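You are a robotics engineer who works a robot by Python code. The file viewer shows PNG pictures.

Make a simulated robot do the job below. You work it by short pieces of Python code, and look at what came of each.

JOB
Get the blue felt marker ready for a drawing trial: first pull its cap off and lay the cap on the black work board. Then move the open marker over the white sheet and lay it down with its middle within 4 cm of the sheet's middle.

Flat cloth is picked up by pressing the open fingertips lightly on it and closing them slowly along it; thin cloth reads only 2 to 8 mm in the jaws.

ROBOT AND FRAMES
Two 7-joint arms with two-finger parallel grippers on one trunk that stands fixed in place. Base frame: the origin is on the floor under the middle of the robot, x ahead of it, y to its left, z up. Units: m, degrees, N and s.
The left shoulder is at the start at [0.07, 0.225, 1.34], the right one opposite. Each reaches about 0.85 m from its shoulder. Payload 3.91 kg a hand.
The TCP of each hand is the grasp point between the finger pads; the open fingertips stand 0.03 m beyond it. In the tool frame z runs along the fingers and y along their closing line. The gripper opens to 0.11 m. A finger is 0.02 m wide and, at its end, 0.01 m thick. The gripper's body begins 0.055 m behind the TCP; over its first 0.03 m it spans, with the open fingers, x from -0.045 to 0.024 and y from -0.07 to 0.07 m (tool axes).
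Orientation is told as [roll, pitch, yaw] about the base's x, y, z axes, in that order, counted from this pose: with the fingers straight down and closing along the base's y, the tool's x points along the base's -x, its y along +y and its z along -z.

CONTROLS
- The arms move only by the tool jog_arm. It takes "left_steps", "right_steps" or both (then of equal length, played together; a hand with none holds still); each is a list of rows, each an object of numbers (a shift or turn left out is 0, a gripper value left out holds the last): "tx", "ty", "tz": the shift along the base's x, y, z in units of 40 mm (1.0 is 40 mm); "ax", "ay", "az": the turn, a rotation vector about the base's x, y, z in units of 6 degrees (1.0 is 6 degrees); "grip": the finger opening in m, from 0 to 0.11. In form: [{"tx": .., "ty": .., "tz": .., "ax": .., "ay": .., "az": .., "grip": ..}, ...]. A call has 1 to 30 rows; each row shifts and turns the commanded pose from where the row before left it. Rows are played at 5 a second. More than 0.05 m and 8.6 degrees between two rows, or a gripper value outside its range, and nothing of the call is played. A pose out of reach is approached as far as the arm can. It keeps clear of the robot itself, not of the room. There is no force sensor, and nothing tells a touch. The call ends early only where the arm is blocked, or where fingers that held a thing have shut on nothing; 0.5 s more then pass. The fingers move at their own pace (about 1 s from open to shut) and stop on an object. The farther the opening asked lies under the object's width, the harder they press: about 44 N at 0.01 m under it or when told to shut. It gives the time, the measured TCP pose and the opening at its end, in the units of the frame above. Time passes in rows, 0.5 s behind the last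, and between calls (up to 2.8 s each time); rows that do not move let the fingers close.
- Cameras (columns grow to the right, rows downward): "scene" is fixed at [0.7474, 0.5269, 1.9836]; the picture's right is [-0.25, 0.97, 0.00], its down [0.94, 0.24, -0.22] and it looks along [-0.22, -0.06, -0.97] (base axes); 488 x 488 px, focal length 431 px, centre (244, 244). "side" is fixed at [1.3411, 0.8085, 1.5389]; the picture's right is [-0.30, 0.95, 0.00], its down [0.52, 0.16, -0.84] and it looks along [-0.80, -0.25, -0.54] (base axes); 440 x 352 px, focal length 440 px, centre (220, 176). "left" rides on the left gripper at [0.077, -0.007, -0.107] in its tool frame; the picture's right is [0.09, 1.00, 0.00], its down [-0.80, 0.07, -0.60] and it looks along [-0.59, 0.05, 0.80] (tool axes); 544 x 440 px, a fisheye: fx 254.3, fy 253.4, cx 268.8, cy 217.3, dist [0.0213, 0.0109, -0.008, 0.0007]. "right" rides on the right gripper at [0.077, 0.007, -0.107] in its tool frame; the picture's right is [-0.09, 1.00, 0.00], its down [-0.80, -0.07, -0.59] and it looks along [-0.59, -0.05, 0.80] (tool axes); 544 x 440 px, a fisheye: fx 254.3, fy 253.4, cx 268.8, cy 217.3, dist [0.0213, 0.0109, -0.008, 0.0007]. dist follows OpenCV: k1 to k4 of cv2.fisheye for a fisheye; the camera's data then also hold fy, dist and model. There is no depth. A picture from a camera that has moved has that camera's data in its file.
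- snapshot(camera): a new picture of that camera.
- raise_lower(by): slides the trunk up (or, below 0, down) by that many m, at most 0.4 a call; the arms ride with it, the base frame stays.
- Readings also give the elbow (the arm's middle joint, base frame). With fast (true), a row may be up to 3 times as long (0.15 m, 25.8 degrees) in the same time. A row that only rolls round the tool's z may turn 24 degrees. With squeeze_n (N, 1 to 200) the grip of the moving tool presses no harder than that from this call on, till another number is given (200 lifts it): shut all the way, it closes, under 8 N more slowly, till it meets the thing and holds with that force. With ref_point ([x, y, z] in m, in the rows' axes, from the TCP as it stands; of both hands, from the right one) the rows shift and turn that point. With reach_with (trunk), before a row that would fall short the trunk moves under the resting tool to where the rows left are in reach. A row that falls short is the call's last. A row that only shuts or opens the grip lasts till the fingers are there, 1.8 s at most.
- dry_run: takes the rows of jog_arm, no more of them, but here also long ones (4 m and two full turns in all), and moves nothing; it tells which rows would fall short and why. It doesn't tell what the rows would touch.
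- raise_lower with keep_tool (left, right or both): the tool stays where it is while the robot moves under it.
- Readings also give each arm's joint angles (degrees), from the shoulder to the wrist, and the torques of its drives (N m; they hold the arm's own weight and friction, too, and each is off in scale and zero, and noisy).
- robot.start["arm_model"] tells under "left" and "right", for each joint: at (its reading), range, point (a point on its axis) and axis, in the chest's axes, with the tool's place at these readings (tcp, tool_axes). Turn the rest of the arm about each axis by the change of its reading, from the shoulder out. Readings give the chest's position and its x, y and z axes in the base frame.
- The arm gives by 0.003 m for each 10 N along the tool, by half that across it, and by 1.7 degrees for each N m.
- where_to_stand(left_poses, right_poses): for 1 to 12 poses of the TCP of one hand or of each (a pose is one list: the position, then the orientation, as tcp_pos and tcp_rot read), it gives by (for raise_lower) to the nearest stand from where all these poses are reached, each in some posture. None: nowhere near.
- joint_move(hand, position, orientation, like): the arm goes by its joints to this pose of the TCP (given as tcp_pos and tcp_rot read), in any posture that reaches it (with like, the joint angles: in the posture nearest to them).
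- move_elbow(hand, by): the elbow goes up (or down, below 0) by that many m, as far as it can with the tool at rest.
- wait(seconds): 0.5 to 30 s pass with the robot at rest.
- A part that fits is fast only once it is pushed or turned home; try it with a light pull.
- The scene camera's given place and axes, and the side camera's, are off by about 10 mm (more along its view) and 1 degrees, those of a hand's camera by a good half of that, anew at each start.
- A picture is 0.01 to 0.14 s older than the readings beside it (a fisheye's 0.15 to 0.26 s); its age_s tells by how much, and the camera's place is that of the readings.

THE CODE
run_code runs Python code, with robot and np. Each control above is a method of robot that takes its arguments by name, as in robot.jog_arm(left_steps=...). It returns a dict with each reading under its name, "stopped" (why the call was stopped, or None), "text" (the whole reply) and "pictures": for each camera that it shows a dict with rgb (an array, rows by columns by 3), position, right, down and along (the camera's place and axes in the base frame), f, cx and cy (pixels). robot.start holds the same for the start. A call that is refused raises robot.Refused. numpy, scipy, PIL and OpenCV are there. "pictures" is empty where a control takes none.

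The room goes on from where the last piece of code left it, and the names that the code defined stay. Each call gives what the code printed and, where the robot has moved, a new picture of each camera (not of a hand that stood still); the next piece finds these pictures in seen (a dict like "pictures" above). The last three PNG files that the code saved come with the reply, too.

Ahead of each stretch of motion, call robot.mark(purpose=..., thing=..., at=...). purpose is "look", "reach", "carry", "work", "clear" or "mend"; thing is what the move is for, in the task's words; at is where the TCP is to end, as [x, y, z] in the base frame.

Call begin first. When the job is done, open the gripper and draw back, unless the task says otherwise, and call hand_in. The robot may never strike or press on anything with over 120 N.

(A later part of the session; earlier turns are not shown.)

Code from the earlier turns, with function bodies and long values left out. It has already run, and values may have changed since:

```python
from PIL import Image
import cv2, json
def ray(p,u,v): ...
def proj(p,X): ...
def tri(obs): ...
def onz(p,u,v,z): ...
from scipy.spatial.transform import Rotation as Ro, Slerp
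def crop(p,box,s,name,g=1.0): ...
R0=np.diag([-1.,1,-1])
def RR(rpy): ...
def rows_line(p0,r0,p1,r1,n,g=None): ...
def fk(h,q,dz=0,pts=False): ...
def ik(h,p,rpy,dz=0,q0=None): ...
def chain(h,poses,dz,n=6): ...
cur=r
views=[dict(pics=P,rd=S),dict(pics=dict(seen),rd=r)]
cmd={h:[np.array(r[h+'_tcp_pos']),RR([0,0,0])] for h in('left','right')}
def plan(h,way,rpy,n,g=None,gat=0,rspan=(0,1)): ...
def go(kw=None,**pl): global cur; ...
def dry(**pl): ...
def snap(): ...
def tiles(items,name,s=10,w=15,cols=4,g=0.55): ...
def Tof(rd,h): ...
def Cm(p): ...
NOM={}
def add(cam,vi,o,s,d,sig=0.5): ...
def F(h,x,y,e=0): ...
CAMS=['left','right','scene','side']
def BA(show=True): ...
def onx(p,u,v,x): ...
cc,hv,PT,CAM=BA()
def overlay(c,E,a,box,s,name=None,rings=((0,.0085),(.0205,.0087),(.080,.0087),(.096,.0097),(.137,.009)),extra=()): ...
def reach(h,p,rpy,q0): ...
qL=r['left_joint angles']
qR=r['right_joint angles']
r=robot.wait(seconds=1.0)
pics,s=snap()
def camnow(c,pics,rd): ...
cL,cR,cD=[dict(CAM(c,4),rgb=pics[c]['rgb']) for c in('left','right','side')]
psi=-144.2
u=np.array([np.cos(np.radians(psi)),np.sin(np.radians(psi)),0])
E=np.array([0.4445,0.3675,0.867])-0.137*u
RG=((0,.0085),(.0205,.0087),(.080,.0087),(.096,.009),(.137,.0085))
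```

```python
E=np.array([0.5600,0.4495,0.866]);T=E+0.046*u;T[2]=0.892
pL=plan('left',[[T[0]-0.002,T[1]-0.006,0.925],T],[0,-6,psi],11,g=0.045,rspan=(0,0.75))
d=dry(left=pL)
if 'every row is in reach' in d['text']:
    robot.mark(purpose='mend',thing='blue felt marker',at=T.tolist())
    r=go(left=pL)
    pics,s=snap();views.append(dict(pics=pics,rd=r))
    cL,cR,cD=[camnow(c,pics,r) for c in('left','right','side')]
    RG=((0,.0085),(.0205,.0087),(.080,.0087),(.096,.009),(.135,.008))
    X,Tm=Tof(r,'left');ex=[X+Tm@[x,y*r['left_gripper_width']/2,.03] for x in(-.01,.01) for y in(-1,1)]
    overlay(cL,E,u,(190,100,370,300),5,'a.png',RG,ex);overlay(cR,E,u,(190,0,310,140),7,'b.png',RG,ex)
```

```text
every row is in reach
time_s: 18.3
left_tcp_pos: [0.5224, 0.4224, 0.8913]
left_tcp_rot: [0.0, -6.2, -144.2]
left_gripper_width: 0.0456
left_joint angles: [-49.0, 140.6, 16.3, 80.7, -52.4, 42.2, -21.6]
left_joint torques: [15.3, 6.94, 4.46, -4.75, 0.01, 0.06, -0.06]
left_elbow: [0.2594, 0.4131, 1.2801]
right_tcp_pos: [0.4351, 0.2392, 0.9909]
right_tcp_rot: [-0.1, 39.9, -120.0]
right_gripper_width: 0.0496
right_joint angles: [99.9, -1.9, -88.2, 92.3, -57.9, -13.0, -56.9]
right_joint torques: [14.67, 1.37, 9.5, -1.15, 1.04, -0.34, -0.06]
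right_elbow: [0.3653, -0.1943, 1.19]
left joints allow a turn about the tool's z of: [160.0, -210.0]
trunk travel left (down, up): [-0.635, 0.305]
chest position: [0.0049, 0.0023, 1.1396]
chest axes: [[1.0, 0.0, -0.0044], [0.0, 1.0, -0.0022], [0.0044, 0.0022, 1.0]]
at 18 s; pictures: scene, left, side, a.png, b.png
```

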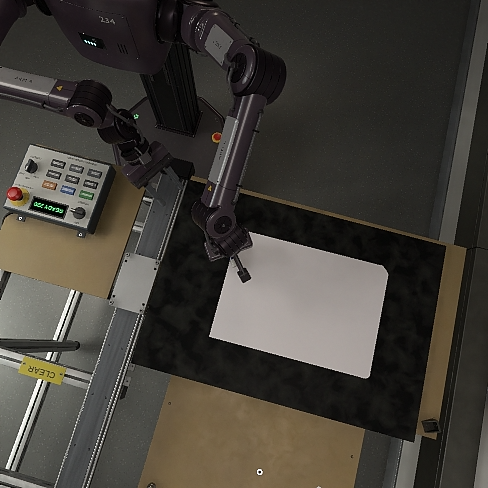

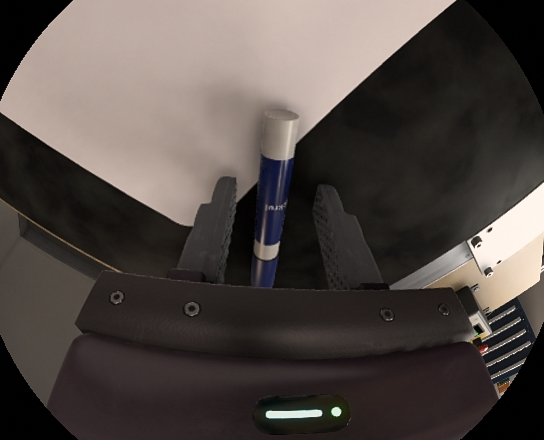

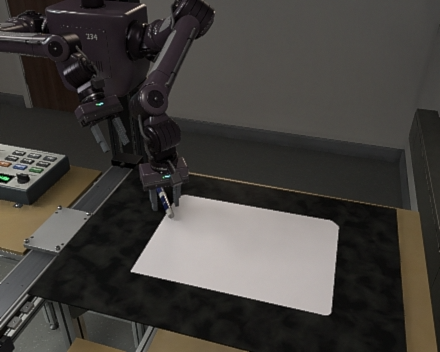

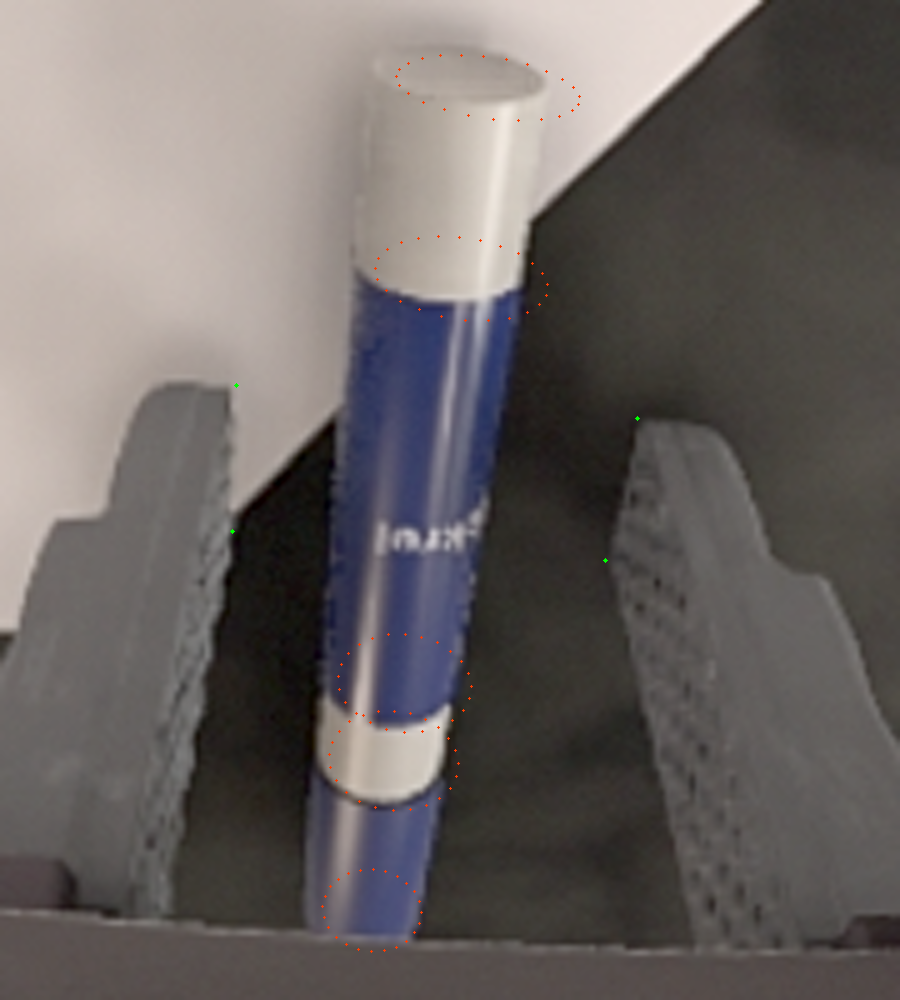

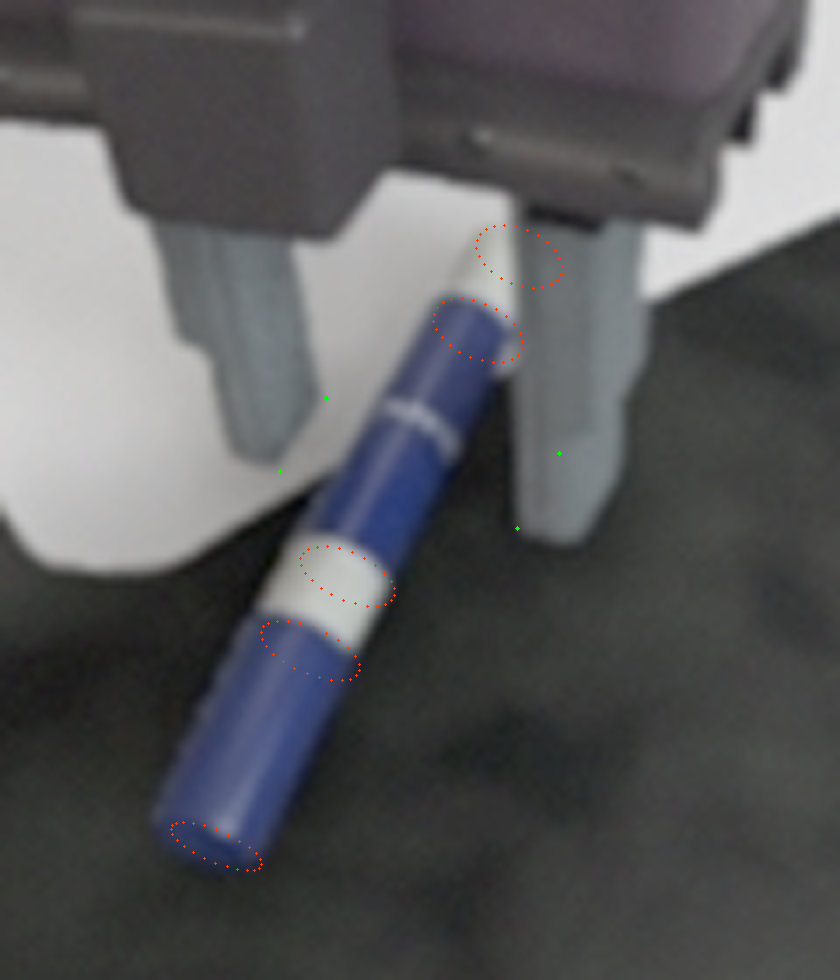

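```python
fl=lambda a,b:(cL,190+a/5-.5,100+b/5-.5);fr=lambda a,b:(cR,190+a/7-.5,b/7-.5)
for n,a,b in[('label rear top',(442,300),(480,300)),('label front top',(385,727),(345,540)),('cap top',(380,803),(313,620)),('finger- near',(232,387),(318,398)),('finger- far',(228,532),(273,465)),('finger+ far',(611,560),(520,533))]:print(n,tri([fl(*a),fr(*b)]))
# sheet edge height: intersect the planes through the edge seen in both cameras
for z in(0.854,0.856,0.858,0.860):
    print(z,[onz(*fl(*a),z)[:2] for a in[(762,0),(535,220),(245,503)]],[onz(*fr(*a),z)[:2] for a in[(838,213),(655,300),(330,470)]])
print(X,ex)
```

```text
label rear top (array([0.544 , 0.4392, 0.873 ]), [0.0013, 0.0013])
label front top (array([0.4957, 0.4047, 0.8749]), [0.0014, 0.0014])
cap top (array([0.4831, 0.3944, 0.8742]), [0.0016, 0.0016])
finger- near (array([0.5136, 0.4454, 0.8606]), [0.0005, 0.0005])
finger- far (array([0.4982, 0.4342, 0.8635]), [0.0005, 0.0005])
finger+ far (array([0.5251, 0.3954, 0.8621]), [0.0001, 0.0001])
0.854 [array([0.5832, 0.4326]), array([0.5493, 0.4317]), array([0.4968, 0.4313])] [array([0.6249, 0.4357]), array([0.5802, 0.4346]), array([0.5078, 0.4343])]
0.856 [array([0.5832, 0.4334]), array([0.5499, 0.4325]), array([0.4983, 0.4321])] [array([0.6235, 0.4341]), array([0.5792, 0.4331]), array([0.5073, 0.4328])]
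0.858 [array([0.5833, 0.4342]), array([0.5504, 0.4333]), array([0.4997, 0.4329])] [array([0.6221, 0.4326]), array([0.5781, 0.4316]), array([0.5068, 0.4312])]
0.86 [array([0.5833, 0.435 ]), array([0.551 , 0.4341]), array([0.5011, 0.4337])] [array([0.6208, 0.4311]), array([0.5771, 0.43  ]), array([0.5063, 0.4297])]
[0.5224 0.4224 0.8913] [array([0.49837194, 0.43318164, 0.86255546]), array([0.52504601, 0.39619713, 0.86255546]), array([0.51449833, 0.44481237, 0.86039548]), array([0.5411724 , 0.40782786, 0.86039548])]
at 18 s; pictures: none, as the robot has not moved
```

```python
T2=cmd['left'][0]+[-0.0004,0.0005,-0.003]
pL=plan('left',[T2],None,2);pL[0].append(dict(grip=0.0))
robot.mark(purpose='mend',thing='blue felt marker',at=T2.tolist())
r=go(dict(squeeze_n=20),left=pL)
def look():
    global pics,cL,cR,cD
    pics,s=snap();views.append(dict(pics=pics,rd=cur))
    cL,cR,cD=[camnow(c,pics,cur) for c in('left','right','side')]
look();E=E+[-0.0005,0.0012,-0.0005]
X,Tm=Tof(r,'left');Et=Tm.T@(E-X);ut=Tm.T@u;print(Et,ut)
overlay(cL,E,u,(190,100,370,300),5,'a.png',RG);overlay(cR,E,u,(190,0,310,140),7,'b.png',RG);vg=len(views)-1
```

```text
time_s: 20.9
left_tcp_pos: [0.5224, 0.4234, 0.8926]
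left_tcp_rot: [-0.3, -5.9, -144.0]
left_gripper_width: 0.0152
left_joint angles: [-49.2, 140.8, 16.3, 80.5, -52.3, 42.0, -21.3]
left_joint torques: [12.78, 5.86, 3.94, -2.94, 0.23, 0.09, 0.04]
left_elbow: [0.262, 0.409, 1.2774]
right_tcp_pos: [0.4347, 0.2391, 0.9911]
right_tcp_rot: [-0.1, 39.9, -120.0]
right_gripper_width: 0.0496
right_joint angles: [99.8, -1.9, -88.3, 92.2, -57.8, -12.9, -57.0]
right_joint torques: [14.53, 1.47, 9.51, -1.4, 1.07, -0.34, -0.07]
right_elbow: [0.3653, -0.1943, 1.19]
left joints allow a turn about the tool's z of: [160.0, -210.0]
trunk travel left (down, up): [-0.635, 0.305]
chest position: [0.0035, 0.0015, 1.1393]
chest axes: [[1.0, 0.0, -0.0036], [0.0, 1.0, -0.0018], [0.0036, 0.0018, 1.0]]
[ 0.04860275 -0.00016298  0.02222287] [-0.99469676 -0.00295239  0.10280878]
at 21 s; pictures: scene, left, side, a.png, b.png
```

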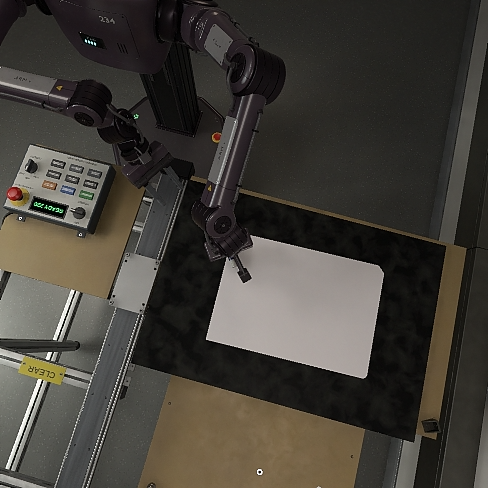

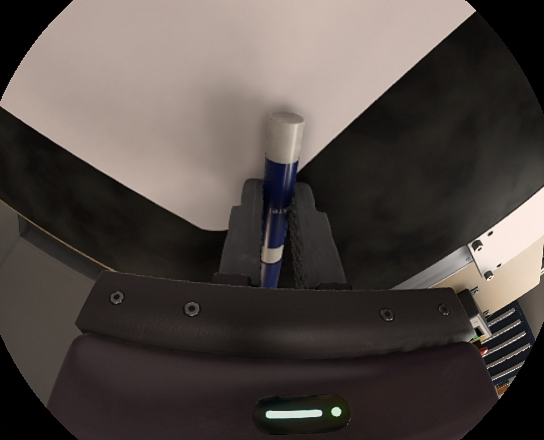

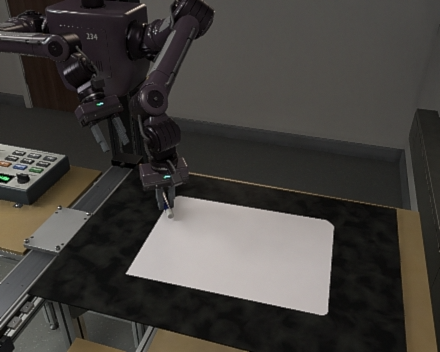

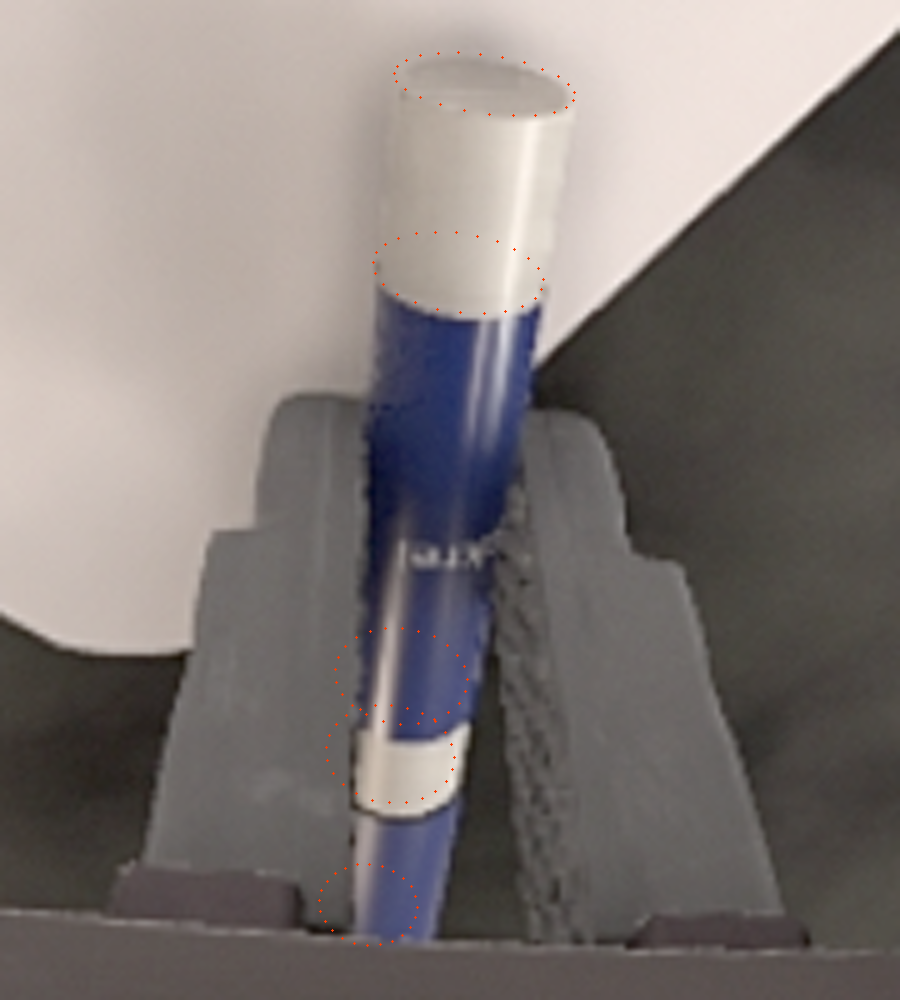

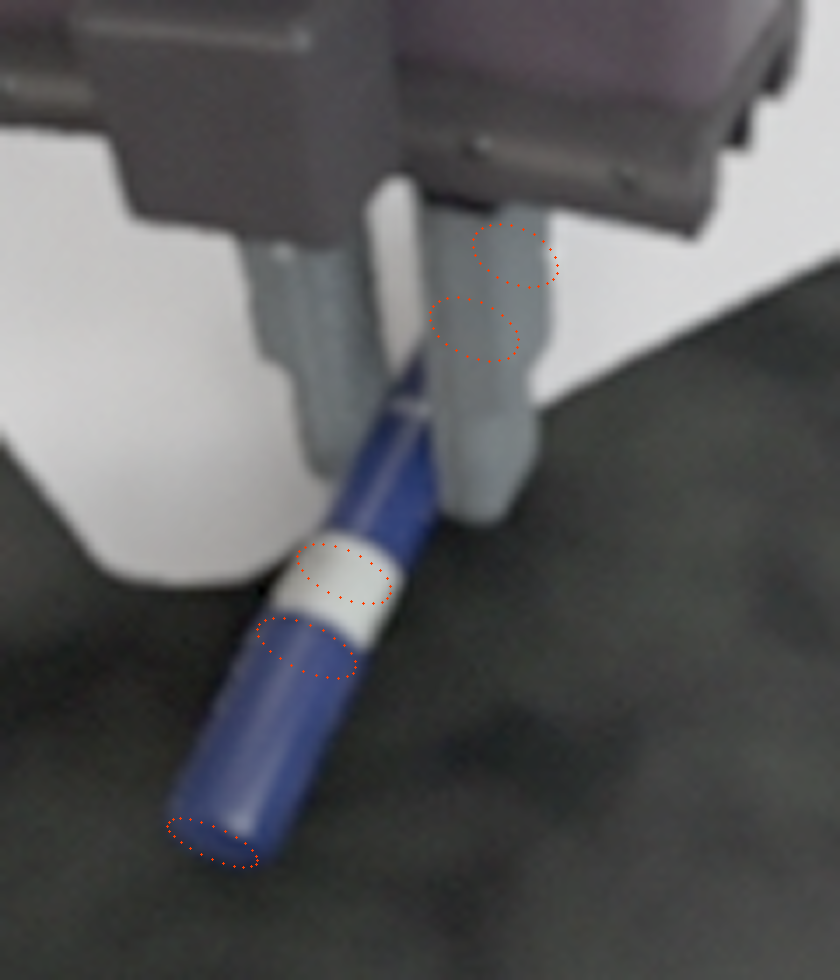

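```python
for n,a,b in[('label front top',(408,741),(350,532)),('cap top',(400,817),(318,612))]:print(n,tri([fl(*a),fr(*b)]))
def U(psi):return np.array([np.cos(np.radians(psi)),np.sin(np.radians(psi)),0])
def seq(h,steps):
    sv=cmd[h];rows=[]
    for w,rp,n in steps:
        p=plan(h,[w],rp,n);rows+=p[0];cmd[h]=p[1]
    cmd[h]=sv;return rows,p[1]
for ps,B,Cp,t in[(-130,[0.43,0.283,0.935],[0.415,0.305,0.884],45),(-125,[0.435,0.28,0.935],[0.42,0.305,0.884],45)]:
    dry(right=seq('right',[(B,[0,40,ps],6),(np.array(B)+0.02*U(ps),None,3),(Cp,[0,t,ps],8)]))
    print(reach('right',B,[0,40,ps],qR),reach('right',Cp,[0,t,ps],qR))
```

```text
label front top (array([0.4966, 0.4033, 0.8776]), [0.0009, 0.0009])
cap top (array([0.484 , 0.3931, 0.877 ]), [0.0012, 0.0012])
every row is in reach
(array([ 95., -14., -93.,  82., -57., -23., -48.]), 0.0) (array([  89.,  -17., -100.,   82.,  -47.,  -31.,  -51.]), 0.0)
every row is in reach
(array([ 95., -11., -94.,  83., -54., -19., -54.]), 0.0) (array([  89.,  -14., -101.,   82.,  -43.,  -27.,  -57.]), 0.0)
at 21 s; pictures: scene, side
```

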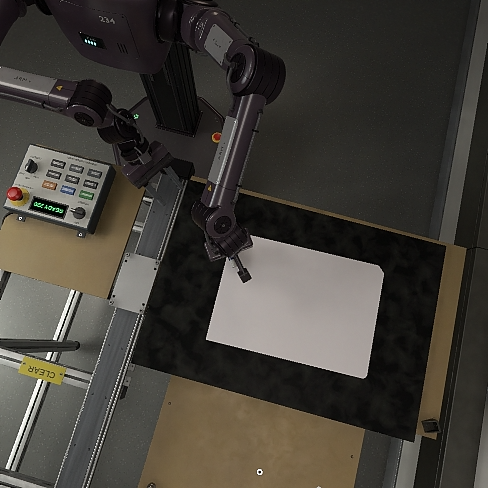

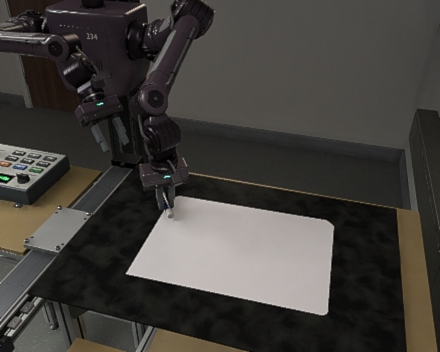

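```python
ps=-125;uu=U(ps);A=np.array([0.482,0.347,0.946])
q,e=reach('left',A,[0,-4,ps],r['left_joint angles']);print(q,e,np.round(fk('left',q,-.2,True)[2][3:],3))
B=np.array([0.435,0.28,0.935]);TR=RR([0,36,ps]).as_matrix()@R0;print('right cam',B+TR@[0.084,0.007,-0.117])
p0=cmd['left'][0]
pL=plan('left',[p0+[-0.001,-0.002,0.018],p0+[-0.012,-0.022,0.045],A],[0,-4,ps],11,rspan=(0.2,1))
d=dry(left=pL)
if 'every row is in reach' in d['text']:
    robot.mark(purpose='carry',thing='blue felt marker',at=A.tolist())
    r=go(left=pL);look()
    X,Tm=Tof(r,'left');E=X+Tm@Et;u=Tm@ut
    overlay(cL,E,u,(190,100,370,300),5,'a.png',RG);overlay(cR,E,u,(170,30,330,220),5,'b.png',RG)
```

```text
[-36. 136.  24. 100. -61.  35.   7.] 0.0 [[0.214 0.428 1.308]
 [0.459 0.324 1.203]
 [0.486 0.353 1.139]
 [0.484 0.35  1.084]]
right cam [0.44026749 0.27531863 1.07902895]
every row is in reach
time_s: 23.5
left_tcp_pos: [0.482, 0.3475, 0.9452]
left_tcp_rot: [0.0, -4.2, -124.9]
left_gripper_width: 0.0152
left_joint angles: [-37.5, 133.5, 27.1, 99.2, -64.7, 33.5, 5.4]
left_joint torques: [12.85, 7.72, 6.61, -3.53, 0.0, 0.22, -0.06]
left_elbow: [0.2128, 0.4364, 1.2987]
right_tcp_pos: [0.4351, 0.2392, 0.9909]
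right_tcp_rot: [-0.1, 39.9, -120.0]
right_gripper_width: 0.0496
right_joint angles: [99.8, -1.9, -88.3, 92.2, -57.8, -12.9, -57.0]
right_joint torques: [14.39, 1.35, 9.48, -1.62, 1.03, -0.37, -0.09]
right_elbow: [0.3653, -0.1943, 1.19]
left joints allow a turn about the tool's z of: [180.0, -170.0]
trunk travel left (down, up): [-0.635, 0.305]
chest position: [0.0042, 0.0029, 1.1396]
chest axes: [[1.0, 0.0, -0.0041], [0.0, 1.0, -0.002], [0.0041, 0.002, 1.0]]
at 23 s; pictures: scene, left, side, a.png, b.png
```

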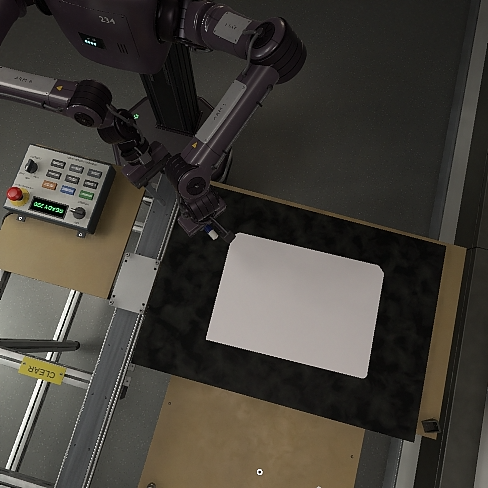

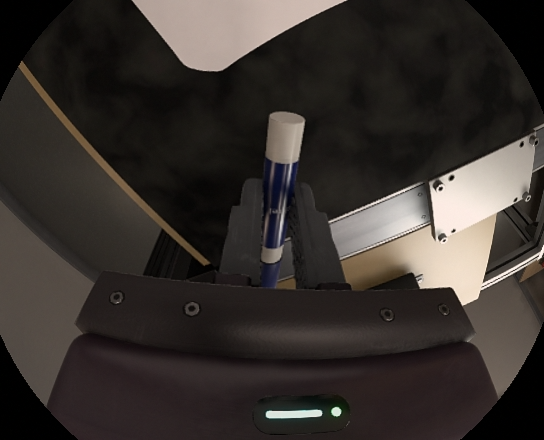

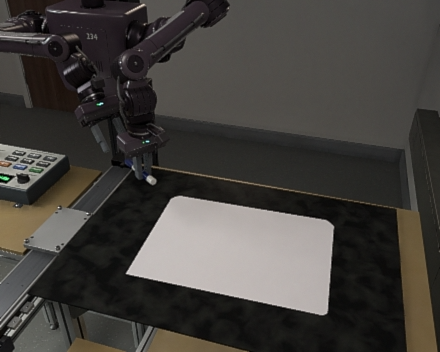

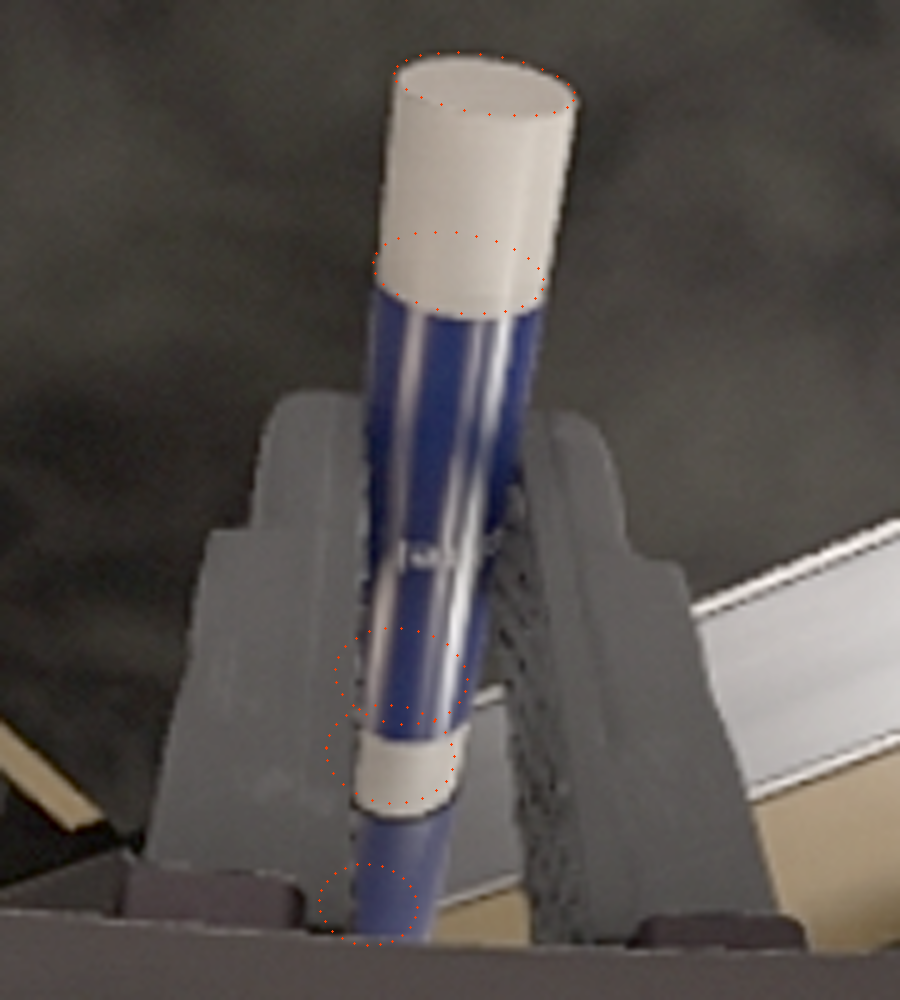

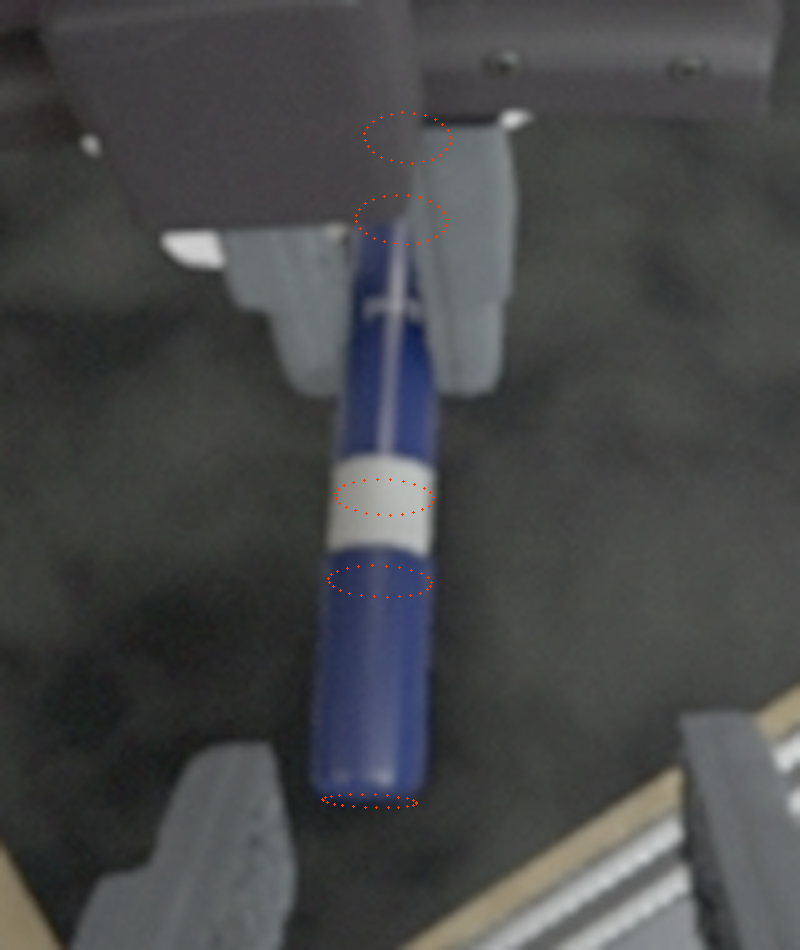

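```python
fl=lambda a,b:(cL,190+a/5-.5,100+b/5-.5);fr=lambda a,b:(cR,170+a/5-.5,30+b/5-.5)
tp={}
for n,a,b in[('text',(430,553),(392,304)),('lf',(408,741),(385,455)),('ct',(400,817),(381,545))]:
    tp[n],e=tri([fl(*a),fr(*b)]);d=tp[n]-E;print(n,tp[n],e,'along',round(d@u,4),'off',(d-(d@u)*u).round(4))
print('rear',tri([fl(487,86),(cD,152,180.5)]),E,u)
for n in('left','right'):print(cmd[n][0],cmd[n][1].as_euler('xyz',degrees=True))
```

```text
text [0.4817 0.3465 0.9309] [0.0007, 0.0007] along 0.0475 off [ 0.0003 -0.0007  0.0128]
lf [0.4649 0.3215 0.9306] [0.0006, 0.0006] along 0.0776 off [ 0.0008 -0.001   0.0134]
ct [0.4559 0.3081 0.9296] [0.0003, 0.0003] along 0.0937 off [ 0.0011 -0.0012  0.0129]
rear (array([0.5098, 0.3857, 0.926 ]), [0.002, 0.002]) [0.50866832 0.38601299 0.91947723] [-0.57431268 -0.81809772 -0.02968289]
[0.482 0.347 0.946] [   0.   -4. -125.]
[0.435  0.2393 0.9908] [-1.00e-01  3.99e+01 -1.20e+02]
at 23 s; pictures: none, as the robot has not moved
```

```python
ps=-124.4;G=np.array([0.4440,0.2908,0.9203]);TR=RR([0,35,ps]).as_matrix()@R0
B=G-0.0175*TR[:,2];print(B)
pR=plan('right',[B-0.03*TR[:,2]+[0.002,-0.001,0],B],[0,35,ps],8,rspan=(0,0.7))
d=dry(right=pR)
if 'every row is in reach' in d['text']:
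    robot.mark(purpose='reach',thing='cap',at=B.tolist())
    r=go(right=pR);look()
    X,Tm=Tof(r,'right');ex=[X+Tm@[x,y*r['right_gripper_width']/2,.03] for x in(-.01,.01) for y in(-1,0,1)]
    u=U(ps)+[0,0,-0.025];E=G-0.117*u
    overlay(cL,E,u,(190,100,370,300),5,'a.png',RG,ex);overlay(cR,E,u,(180,90,360,280),5,'b.png',RG,ex);crop(cD,(60,60,200,200),7,'c.png',.55)
```

```text
[0.43832909 0.28251785 0.93463516]
every row is in reach
time_s: 26.2
left_tcp_pos: [0.4817, 0.3471, 0.945]
left_tcp_rot: [0.0, -4.2, -125.0]
left_gripper_width: 0.0152
left_joint angles: [-37.5, 133.6, 27.1, 99.4, -64.6, 33.5, 5.5]
left_joint torques: [13.1, 6.99, 6.62, -3.73, 0.03, 0.05, -0.03]
left_elbow: [0.2128, 0.4364, 1.2987]
right_tcp_pos: [0.4375, 0.2824, 0.9349]
right_tcp_rot: [0.1, 35.1, -124.2]
right_gripper_width: 0.0496
right_joint angles: [96.8, -14.5, -93.3, 77.8, -58.1, -13.7, -55.1]
right_joint torques: [14.64, 1.68, 9.23, -0.64, 0.86, -0.43, -0.04]
right_elbow: [0.3561, -0.1331, 1.173]
right joints allow a turn about the tool's z of: [160.0, -90.0]
trunk travel left (down, up): [-0.635, 0.305]
chest position: [0.0042, 0.0034, 1.1396]
chest axes: [[1.0, 0.0, -0.0041], [0.0, 1.0, -0.0024], [0.0041, 0.0024, 1.0]]
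at 26 s; pictures: scene, right, side, a.png, b.png, c.png
```

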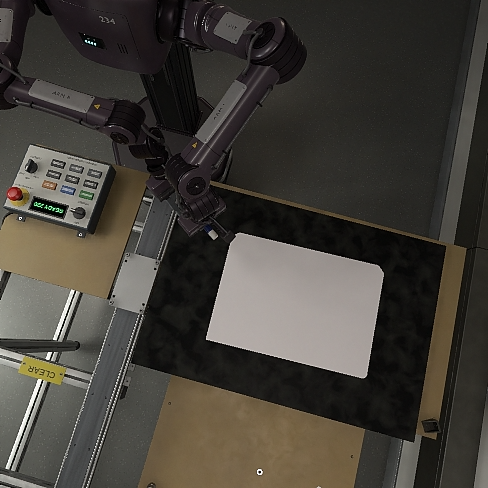

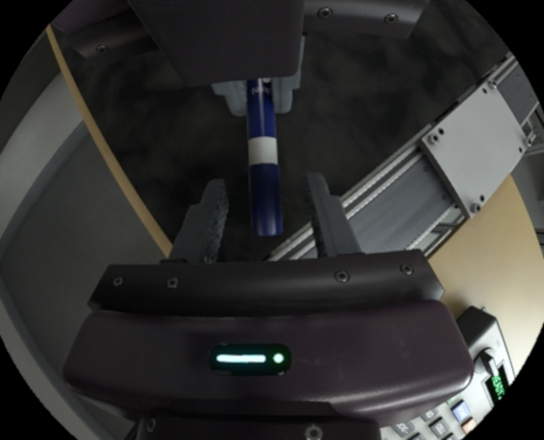

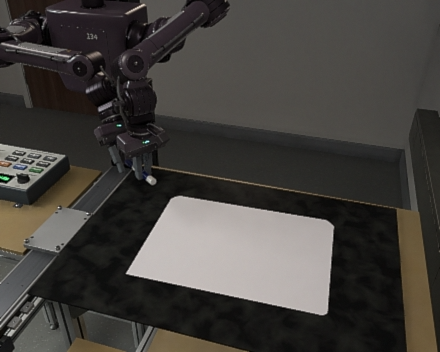

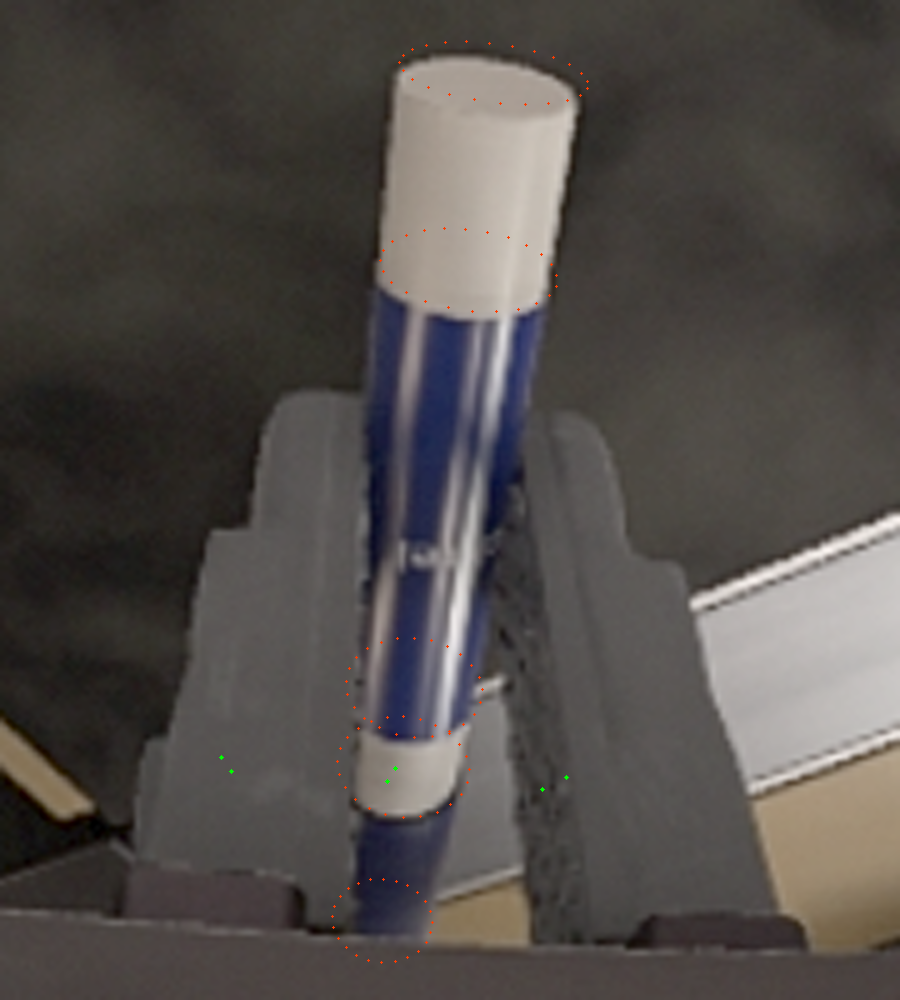

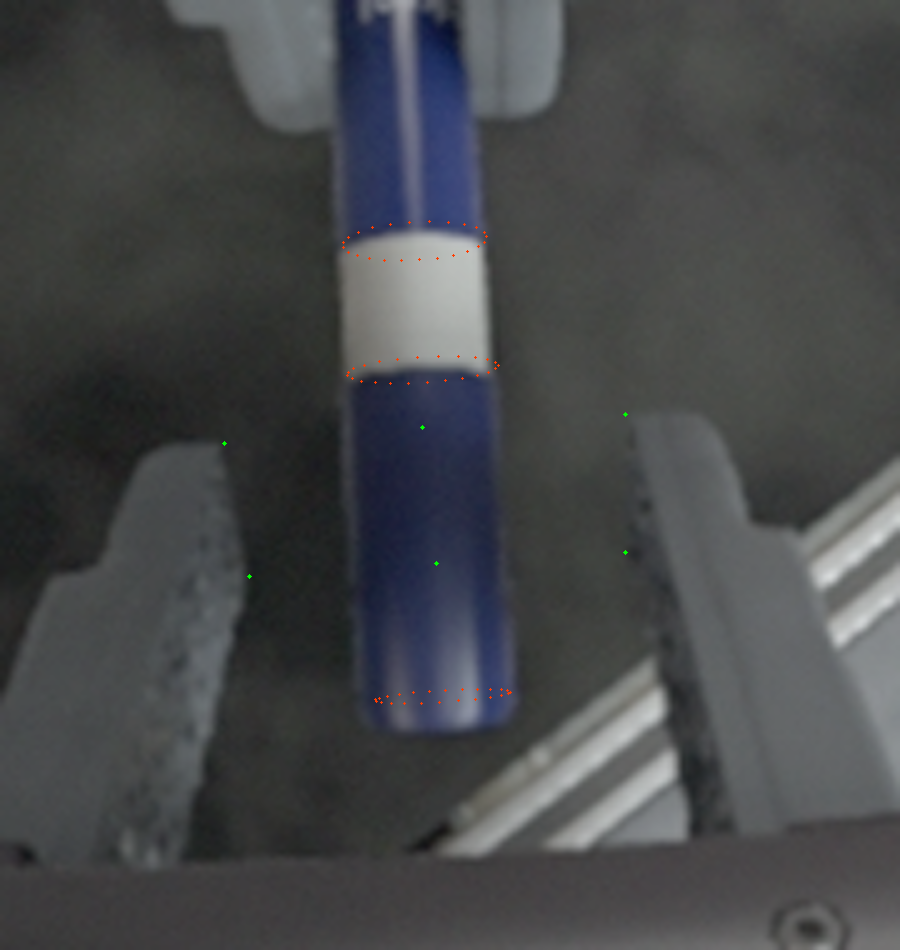

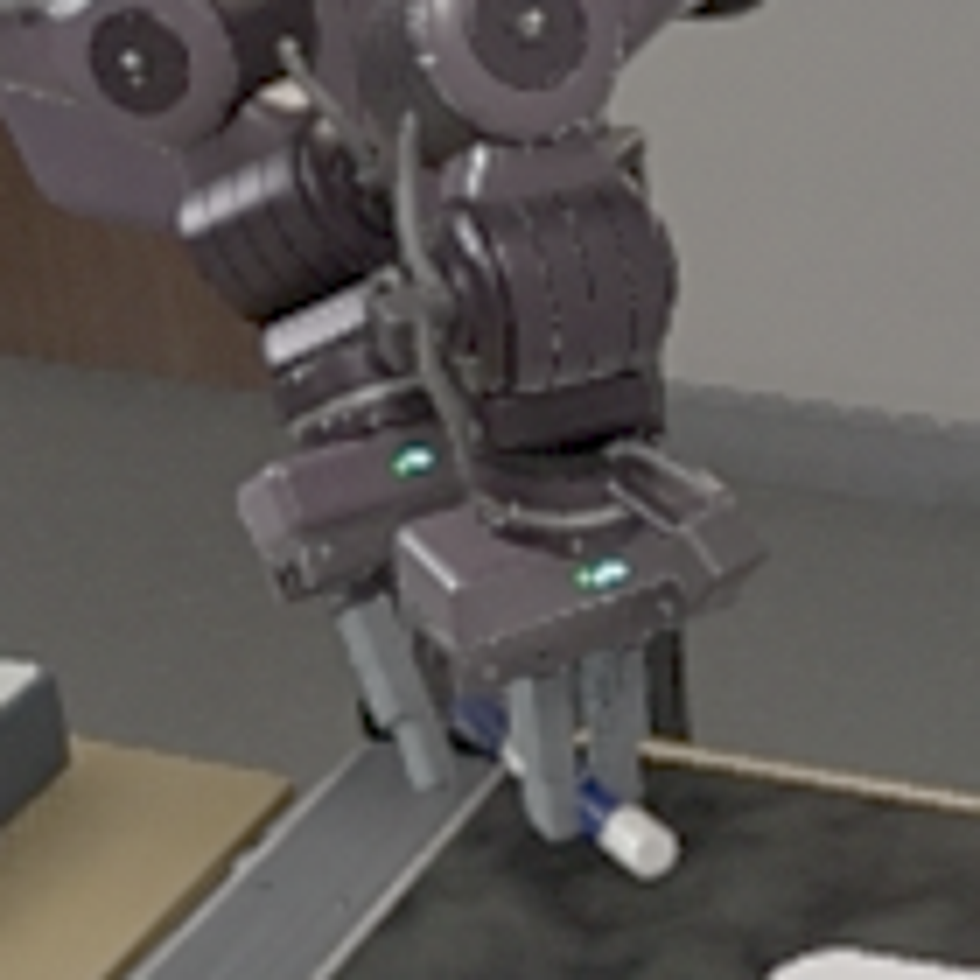

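```python
robot.mark(purpose='reach',thing='cap',at=B.tolist())
pR=plan('right',[B-0.0005*TR[:,1]],None,1,g=0.0)
r=go(dict(squeeze_n=20),right=pR);look()
overlay(cR,E,u,(180,90,360,280),5,'c.png',RG)
XR,TRm=Tof(r,'right');Gt=TRm.T@(G-XR);gu=TRm.T@u
if 0.013<r['right_gripper_width']<0.021 and r['left_gripper_width']>0.013 and not r['stopped']:
    un=u/np.linalg.norm(u)
    pR=plan('right',[cmd['right'][0]+0.025*un],None,12);pL=plan('left',[cmd['left'][0]-0.03*un],None,12)
    robot.mark(purpose='work',thing='cap',at=pR[1][0].tolist())
    r=go(left=pL,right=pR);look()
    crop(cL,(190,100,370,300),5,'a.png',.6);crop(cR,(170,30,370,280),4,'b.png',.6)
```

```text
time_s: 28.5
left_tcp_pos: [0.4816, 0.347, 0.945]
left_tcp_rot: [-0.2, -4.1, -125.0]
left_gripper_width: 0.0152
left_joint angles: [-37.5, 133.7, 27.1, 99.3, -64.7, 33.6, 5.5]
left_joint torques: [13.79, 6.58, 6.75, -3.36, 0.2, 0.13, -0.07]
left_elbow: [0.2128, 0.4364, 1.2987]
right_tcp_pos: [0.4363, 0.2826, 0.9351]
right_tcp_rot: [0.1, 35.0, -124.2]
right_gripper_width: 0.0186
right_joint angles: [96.8, -14.4, -93.2, 77.9, -58.3, -13.7, -54.9]
right_joint torques: [14.79, 0.82, 9.61, -0.99, 0.97, -0.28, -0.09]
right_elbow: [0.3534, -0.1298, 1.1748]
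right joints allow a turn about the tool's z of: [160.0, -80.0]
trunk travel left (down, up): [-0.635, 0.305]
chest position: [0.0043, 0.0032, 1.1396]
chest axes: [[1.0, 0.0, -0.0042], [0.0, 1.0, -0.0023], [0.0042, 0.0023, 1.0]]
time_s: 31.2
left_tcp_pos: [0.4982, 0.3719, 0.9459]
left_tcp_rot: [-0.1, -4.1, -125.0]
left_gripper_width: 0.0152
left_joint angles: [-39.1, 135.1, 25.1, 93.1, -64.1, 36.0, 0.9]
left_joint torques: [13.92, 7.27, 6.15, -3.68, -0.02, 0.02, -0.01]
left_elbow: [0.2249, 0.4317, 1.2999]
right_tcp_pos: [0.4231, 0.2623, 0.933]
right_tcp_rot: [0.0, 35.0, -124.2]
right_gripper_width: 0.0186
right_joint angles: [96.6, -10.6, -92.7, 85.0, -59.4, -15.8, -52.2]
right_joint torques: [14.68, 0.64, 9.59, -0.97, 0.75, -0.27, -0.03]
right_elbow: [0.3572, -0.1514, 1.1722]
left joints allow a turn about the tool's z of: [180.0, -180.0]
right joints allow a turn about the tool's z of: [210.0, -120.0]
trunk travel left (down, up): [-0.635, 0.305]
chest position: [0.0043, 0.0033, 1.1396]
chest axes: [[1.0, 0.0, -0.0042], [0.0, 1.0, -0.0023], [0.0042, 0.0023, 1.0]]
at 31 s; pictures: scene, right, left, side, c.png, a.png, b.png
```

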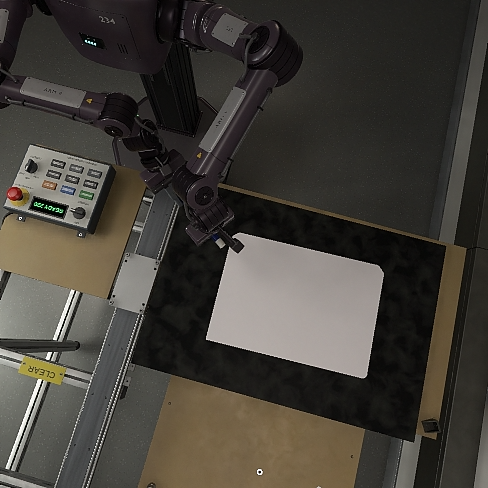

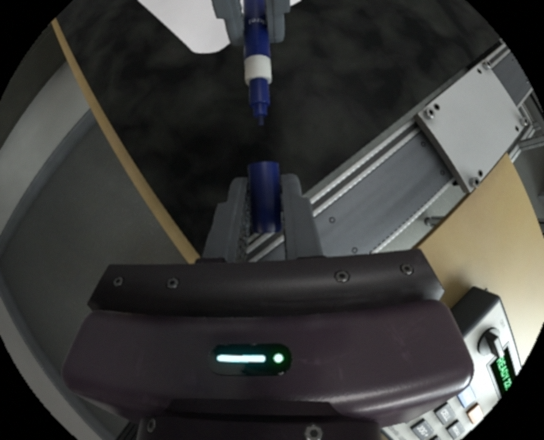

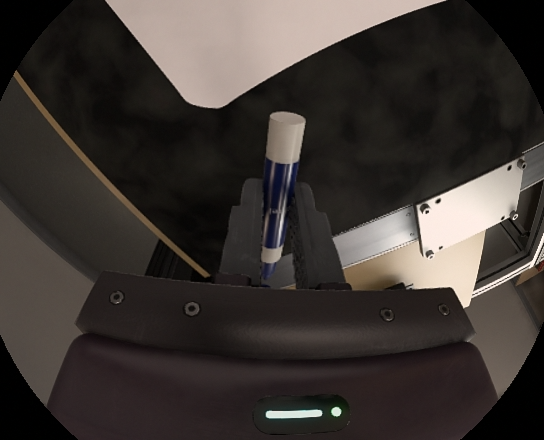

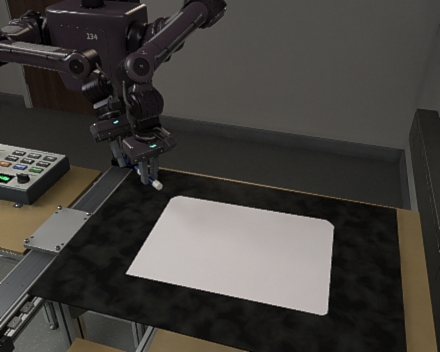

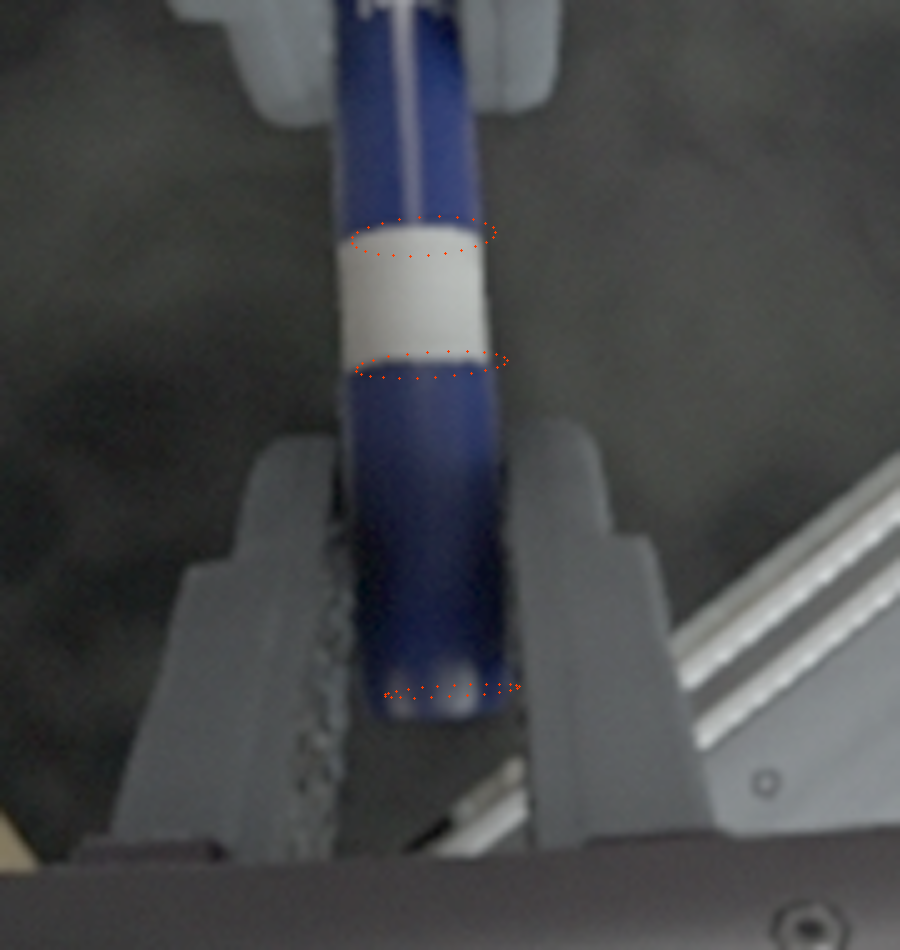

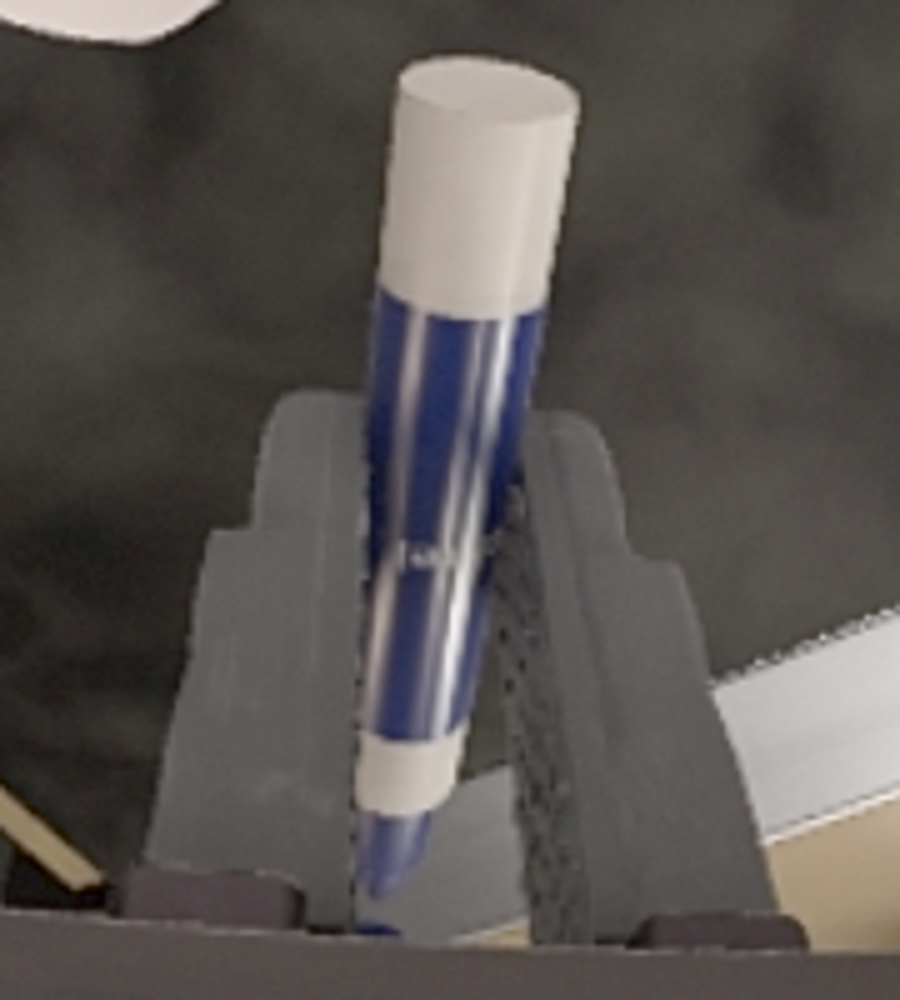

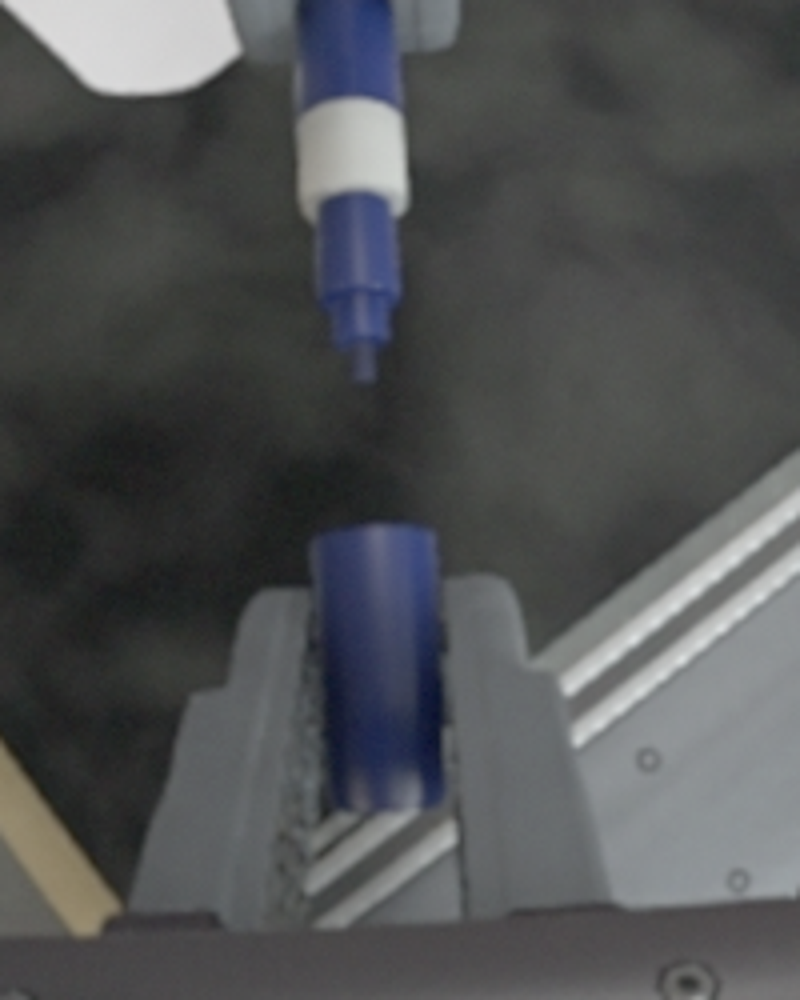

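```python
Cp=np.array([0.418,0.307,0.8858])
pR=plan('right',[[0.419,0.287,0.905],Cp],[0,50,-124.4],9)
d=dry(right=pR)
if 'every row is in reach' in d['text']:
    robot.mark(purpose='carry',thing='cap',at=Cp.tolist())
    r=go(right=pR);look()
    crop(cL,(130,100,370,300),5,'a.png',.6);crop(cR,(170,30,370,280),4,'b.png',.6);crop(cD,(90,120,190,210),9,'c.png',.55)
```

```text
every row is in reach
time_s: 33.4
left_tcp_pos: [0.498, 0.3716, 0.9461]
left_tcp_rot: [0.0, -4.2, -125.0]
left_gripper_width: 0.0152
left_joint angles: [-39.1, 135.1, 25.2, 93.1, -64.1, 36.0, 0.9]
left_joint torques: [13.98, 7.46, 6.54, -4.08, 0.06, 0.11, 0.0]
left_elbow: [0.2249, 0.4317, 1.2999]
right_tcp_pos: [0.4164, 0.3067, 0.8865]
right_tcp_rot: [0.1, 50.2, -124.5]
right_gripper_width: 0.0186
right_joint angles: [89.4, -12.3, -103.4, 86.2, -35.5, -31.7, -59.1]
right_joint torques: [12.66, -0.67, 8.75, 0.38, 1.08, -0.16, -0.13]
right_elbow: [0.3615, -0.1436, 1.1322]
right joints allow a turn about the tool's z of: [150.0, -50.0]
trunk travel left (down, up): [-0.635, 0.305]
chest position: [0.0039, 0.003, 1.1397]
chest axes: [[1.0, -0.0001, -0.0038], [0.0001, 1.0, -0.0021], [0.0038, 0.0021, 1.0]]
at 33 s; pictures: scene, right, side, a.png, b.png, c.png
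```

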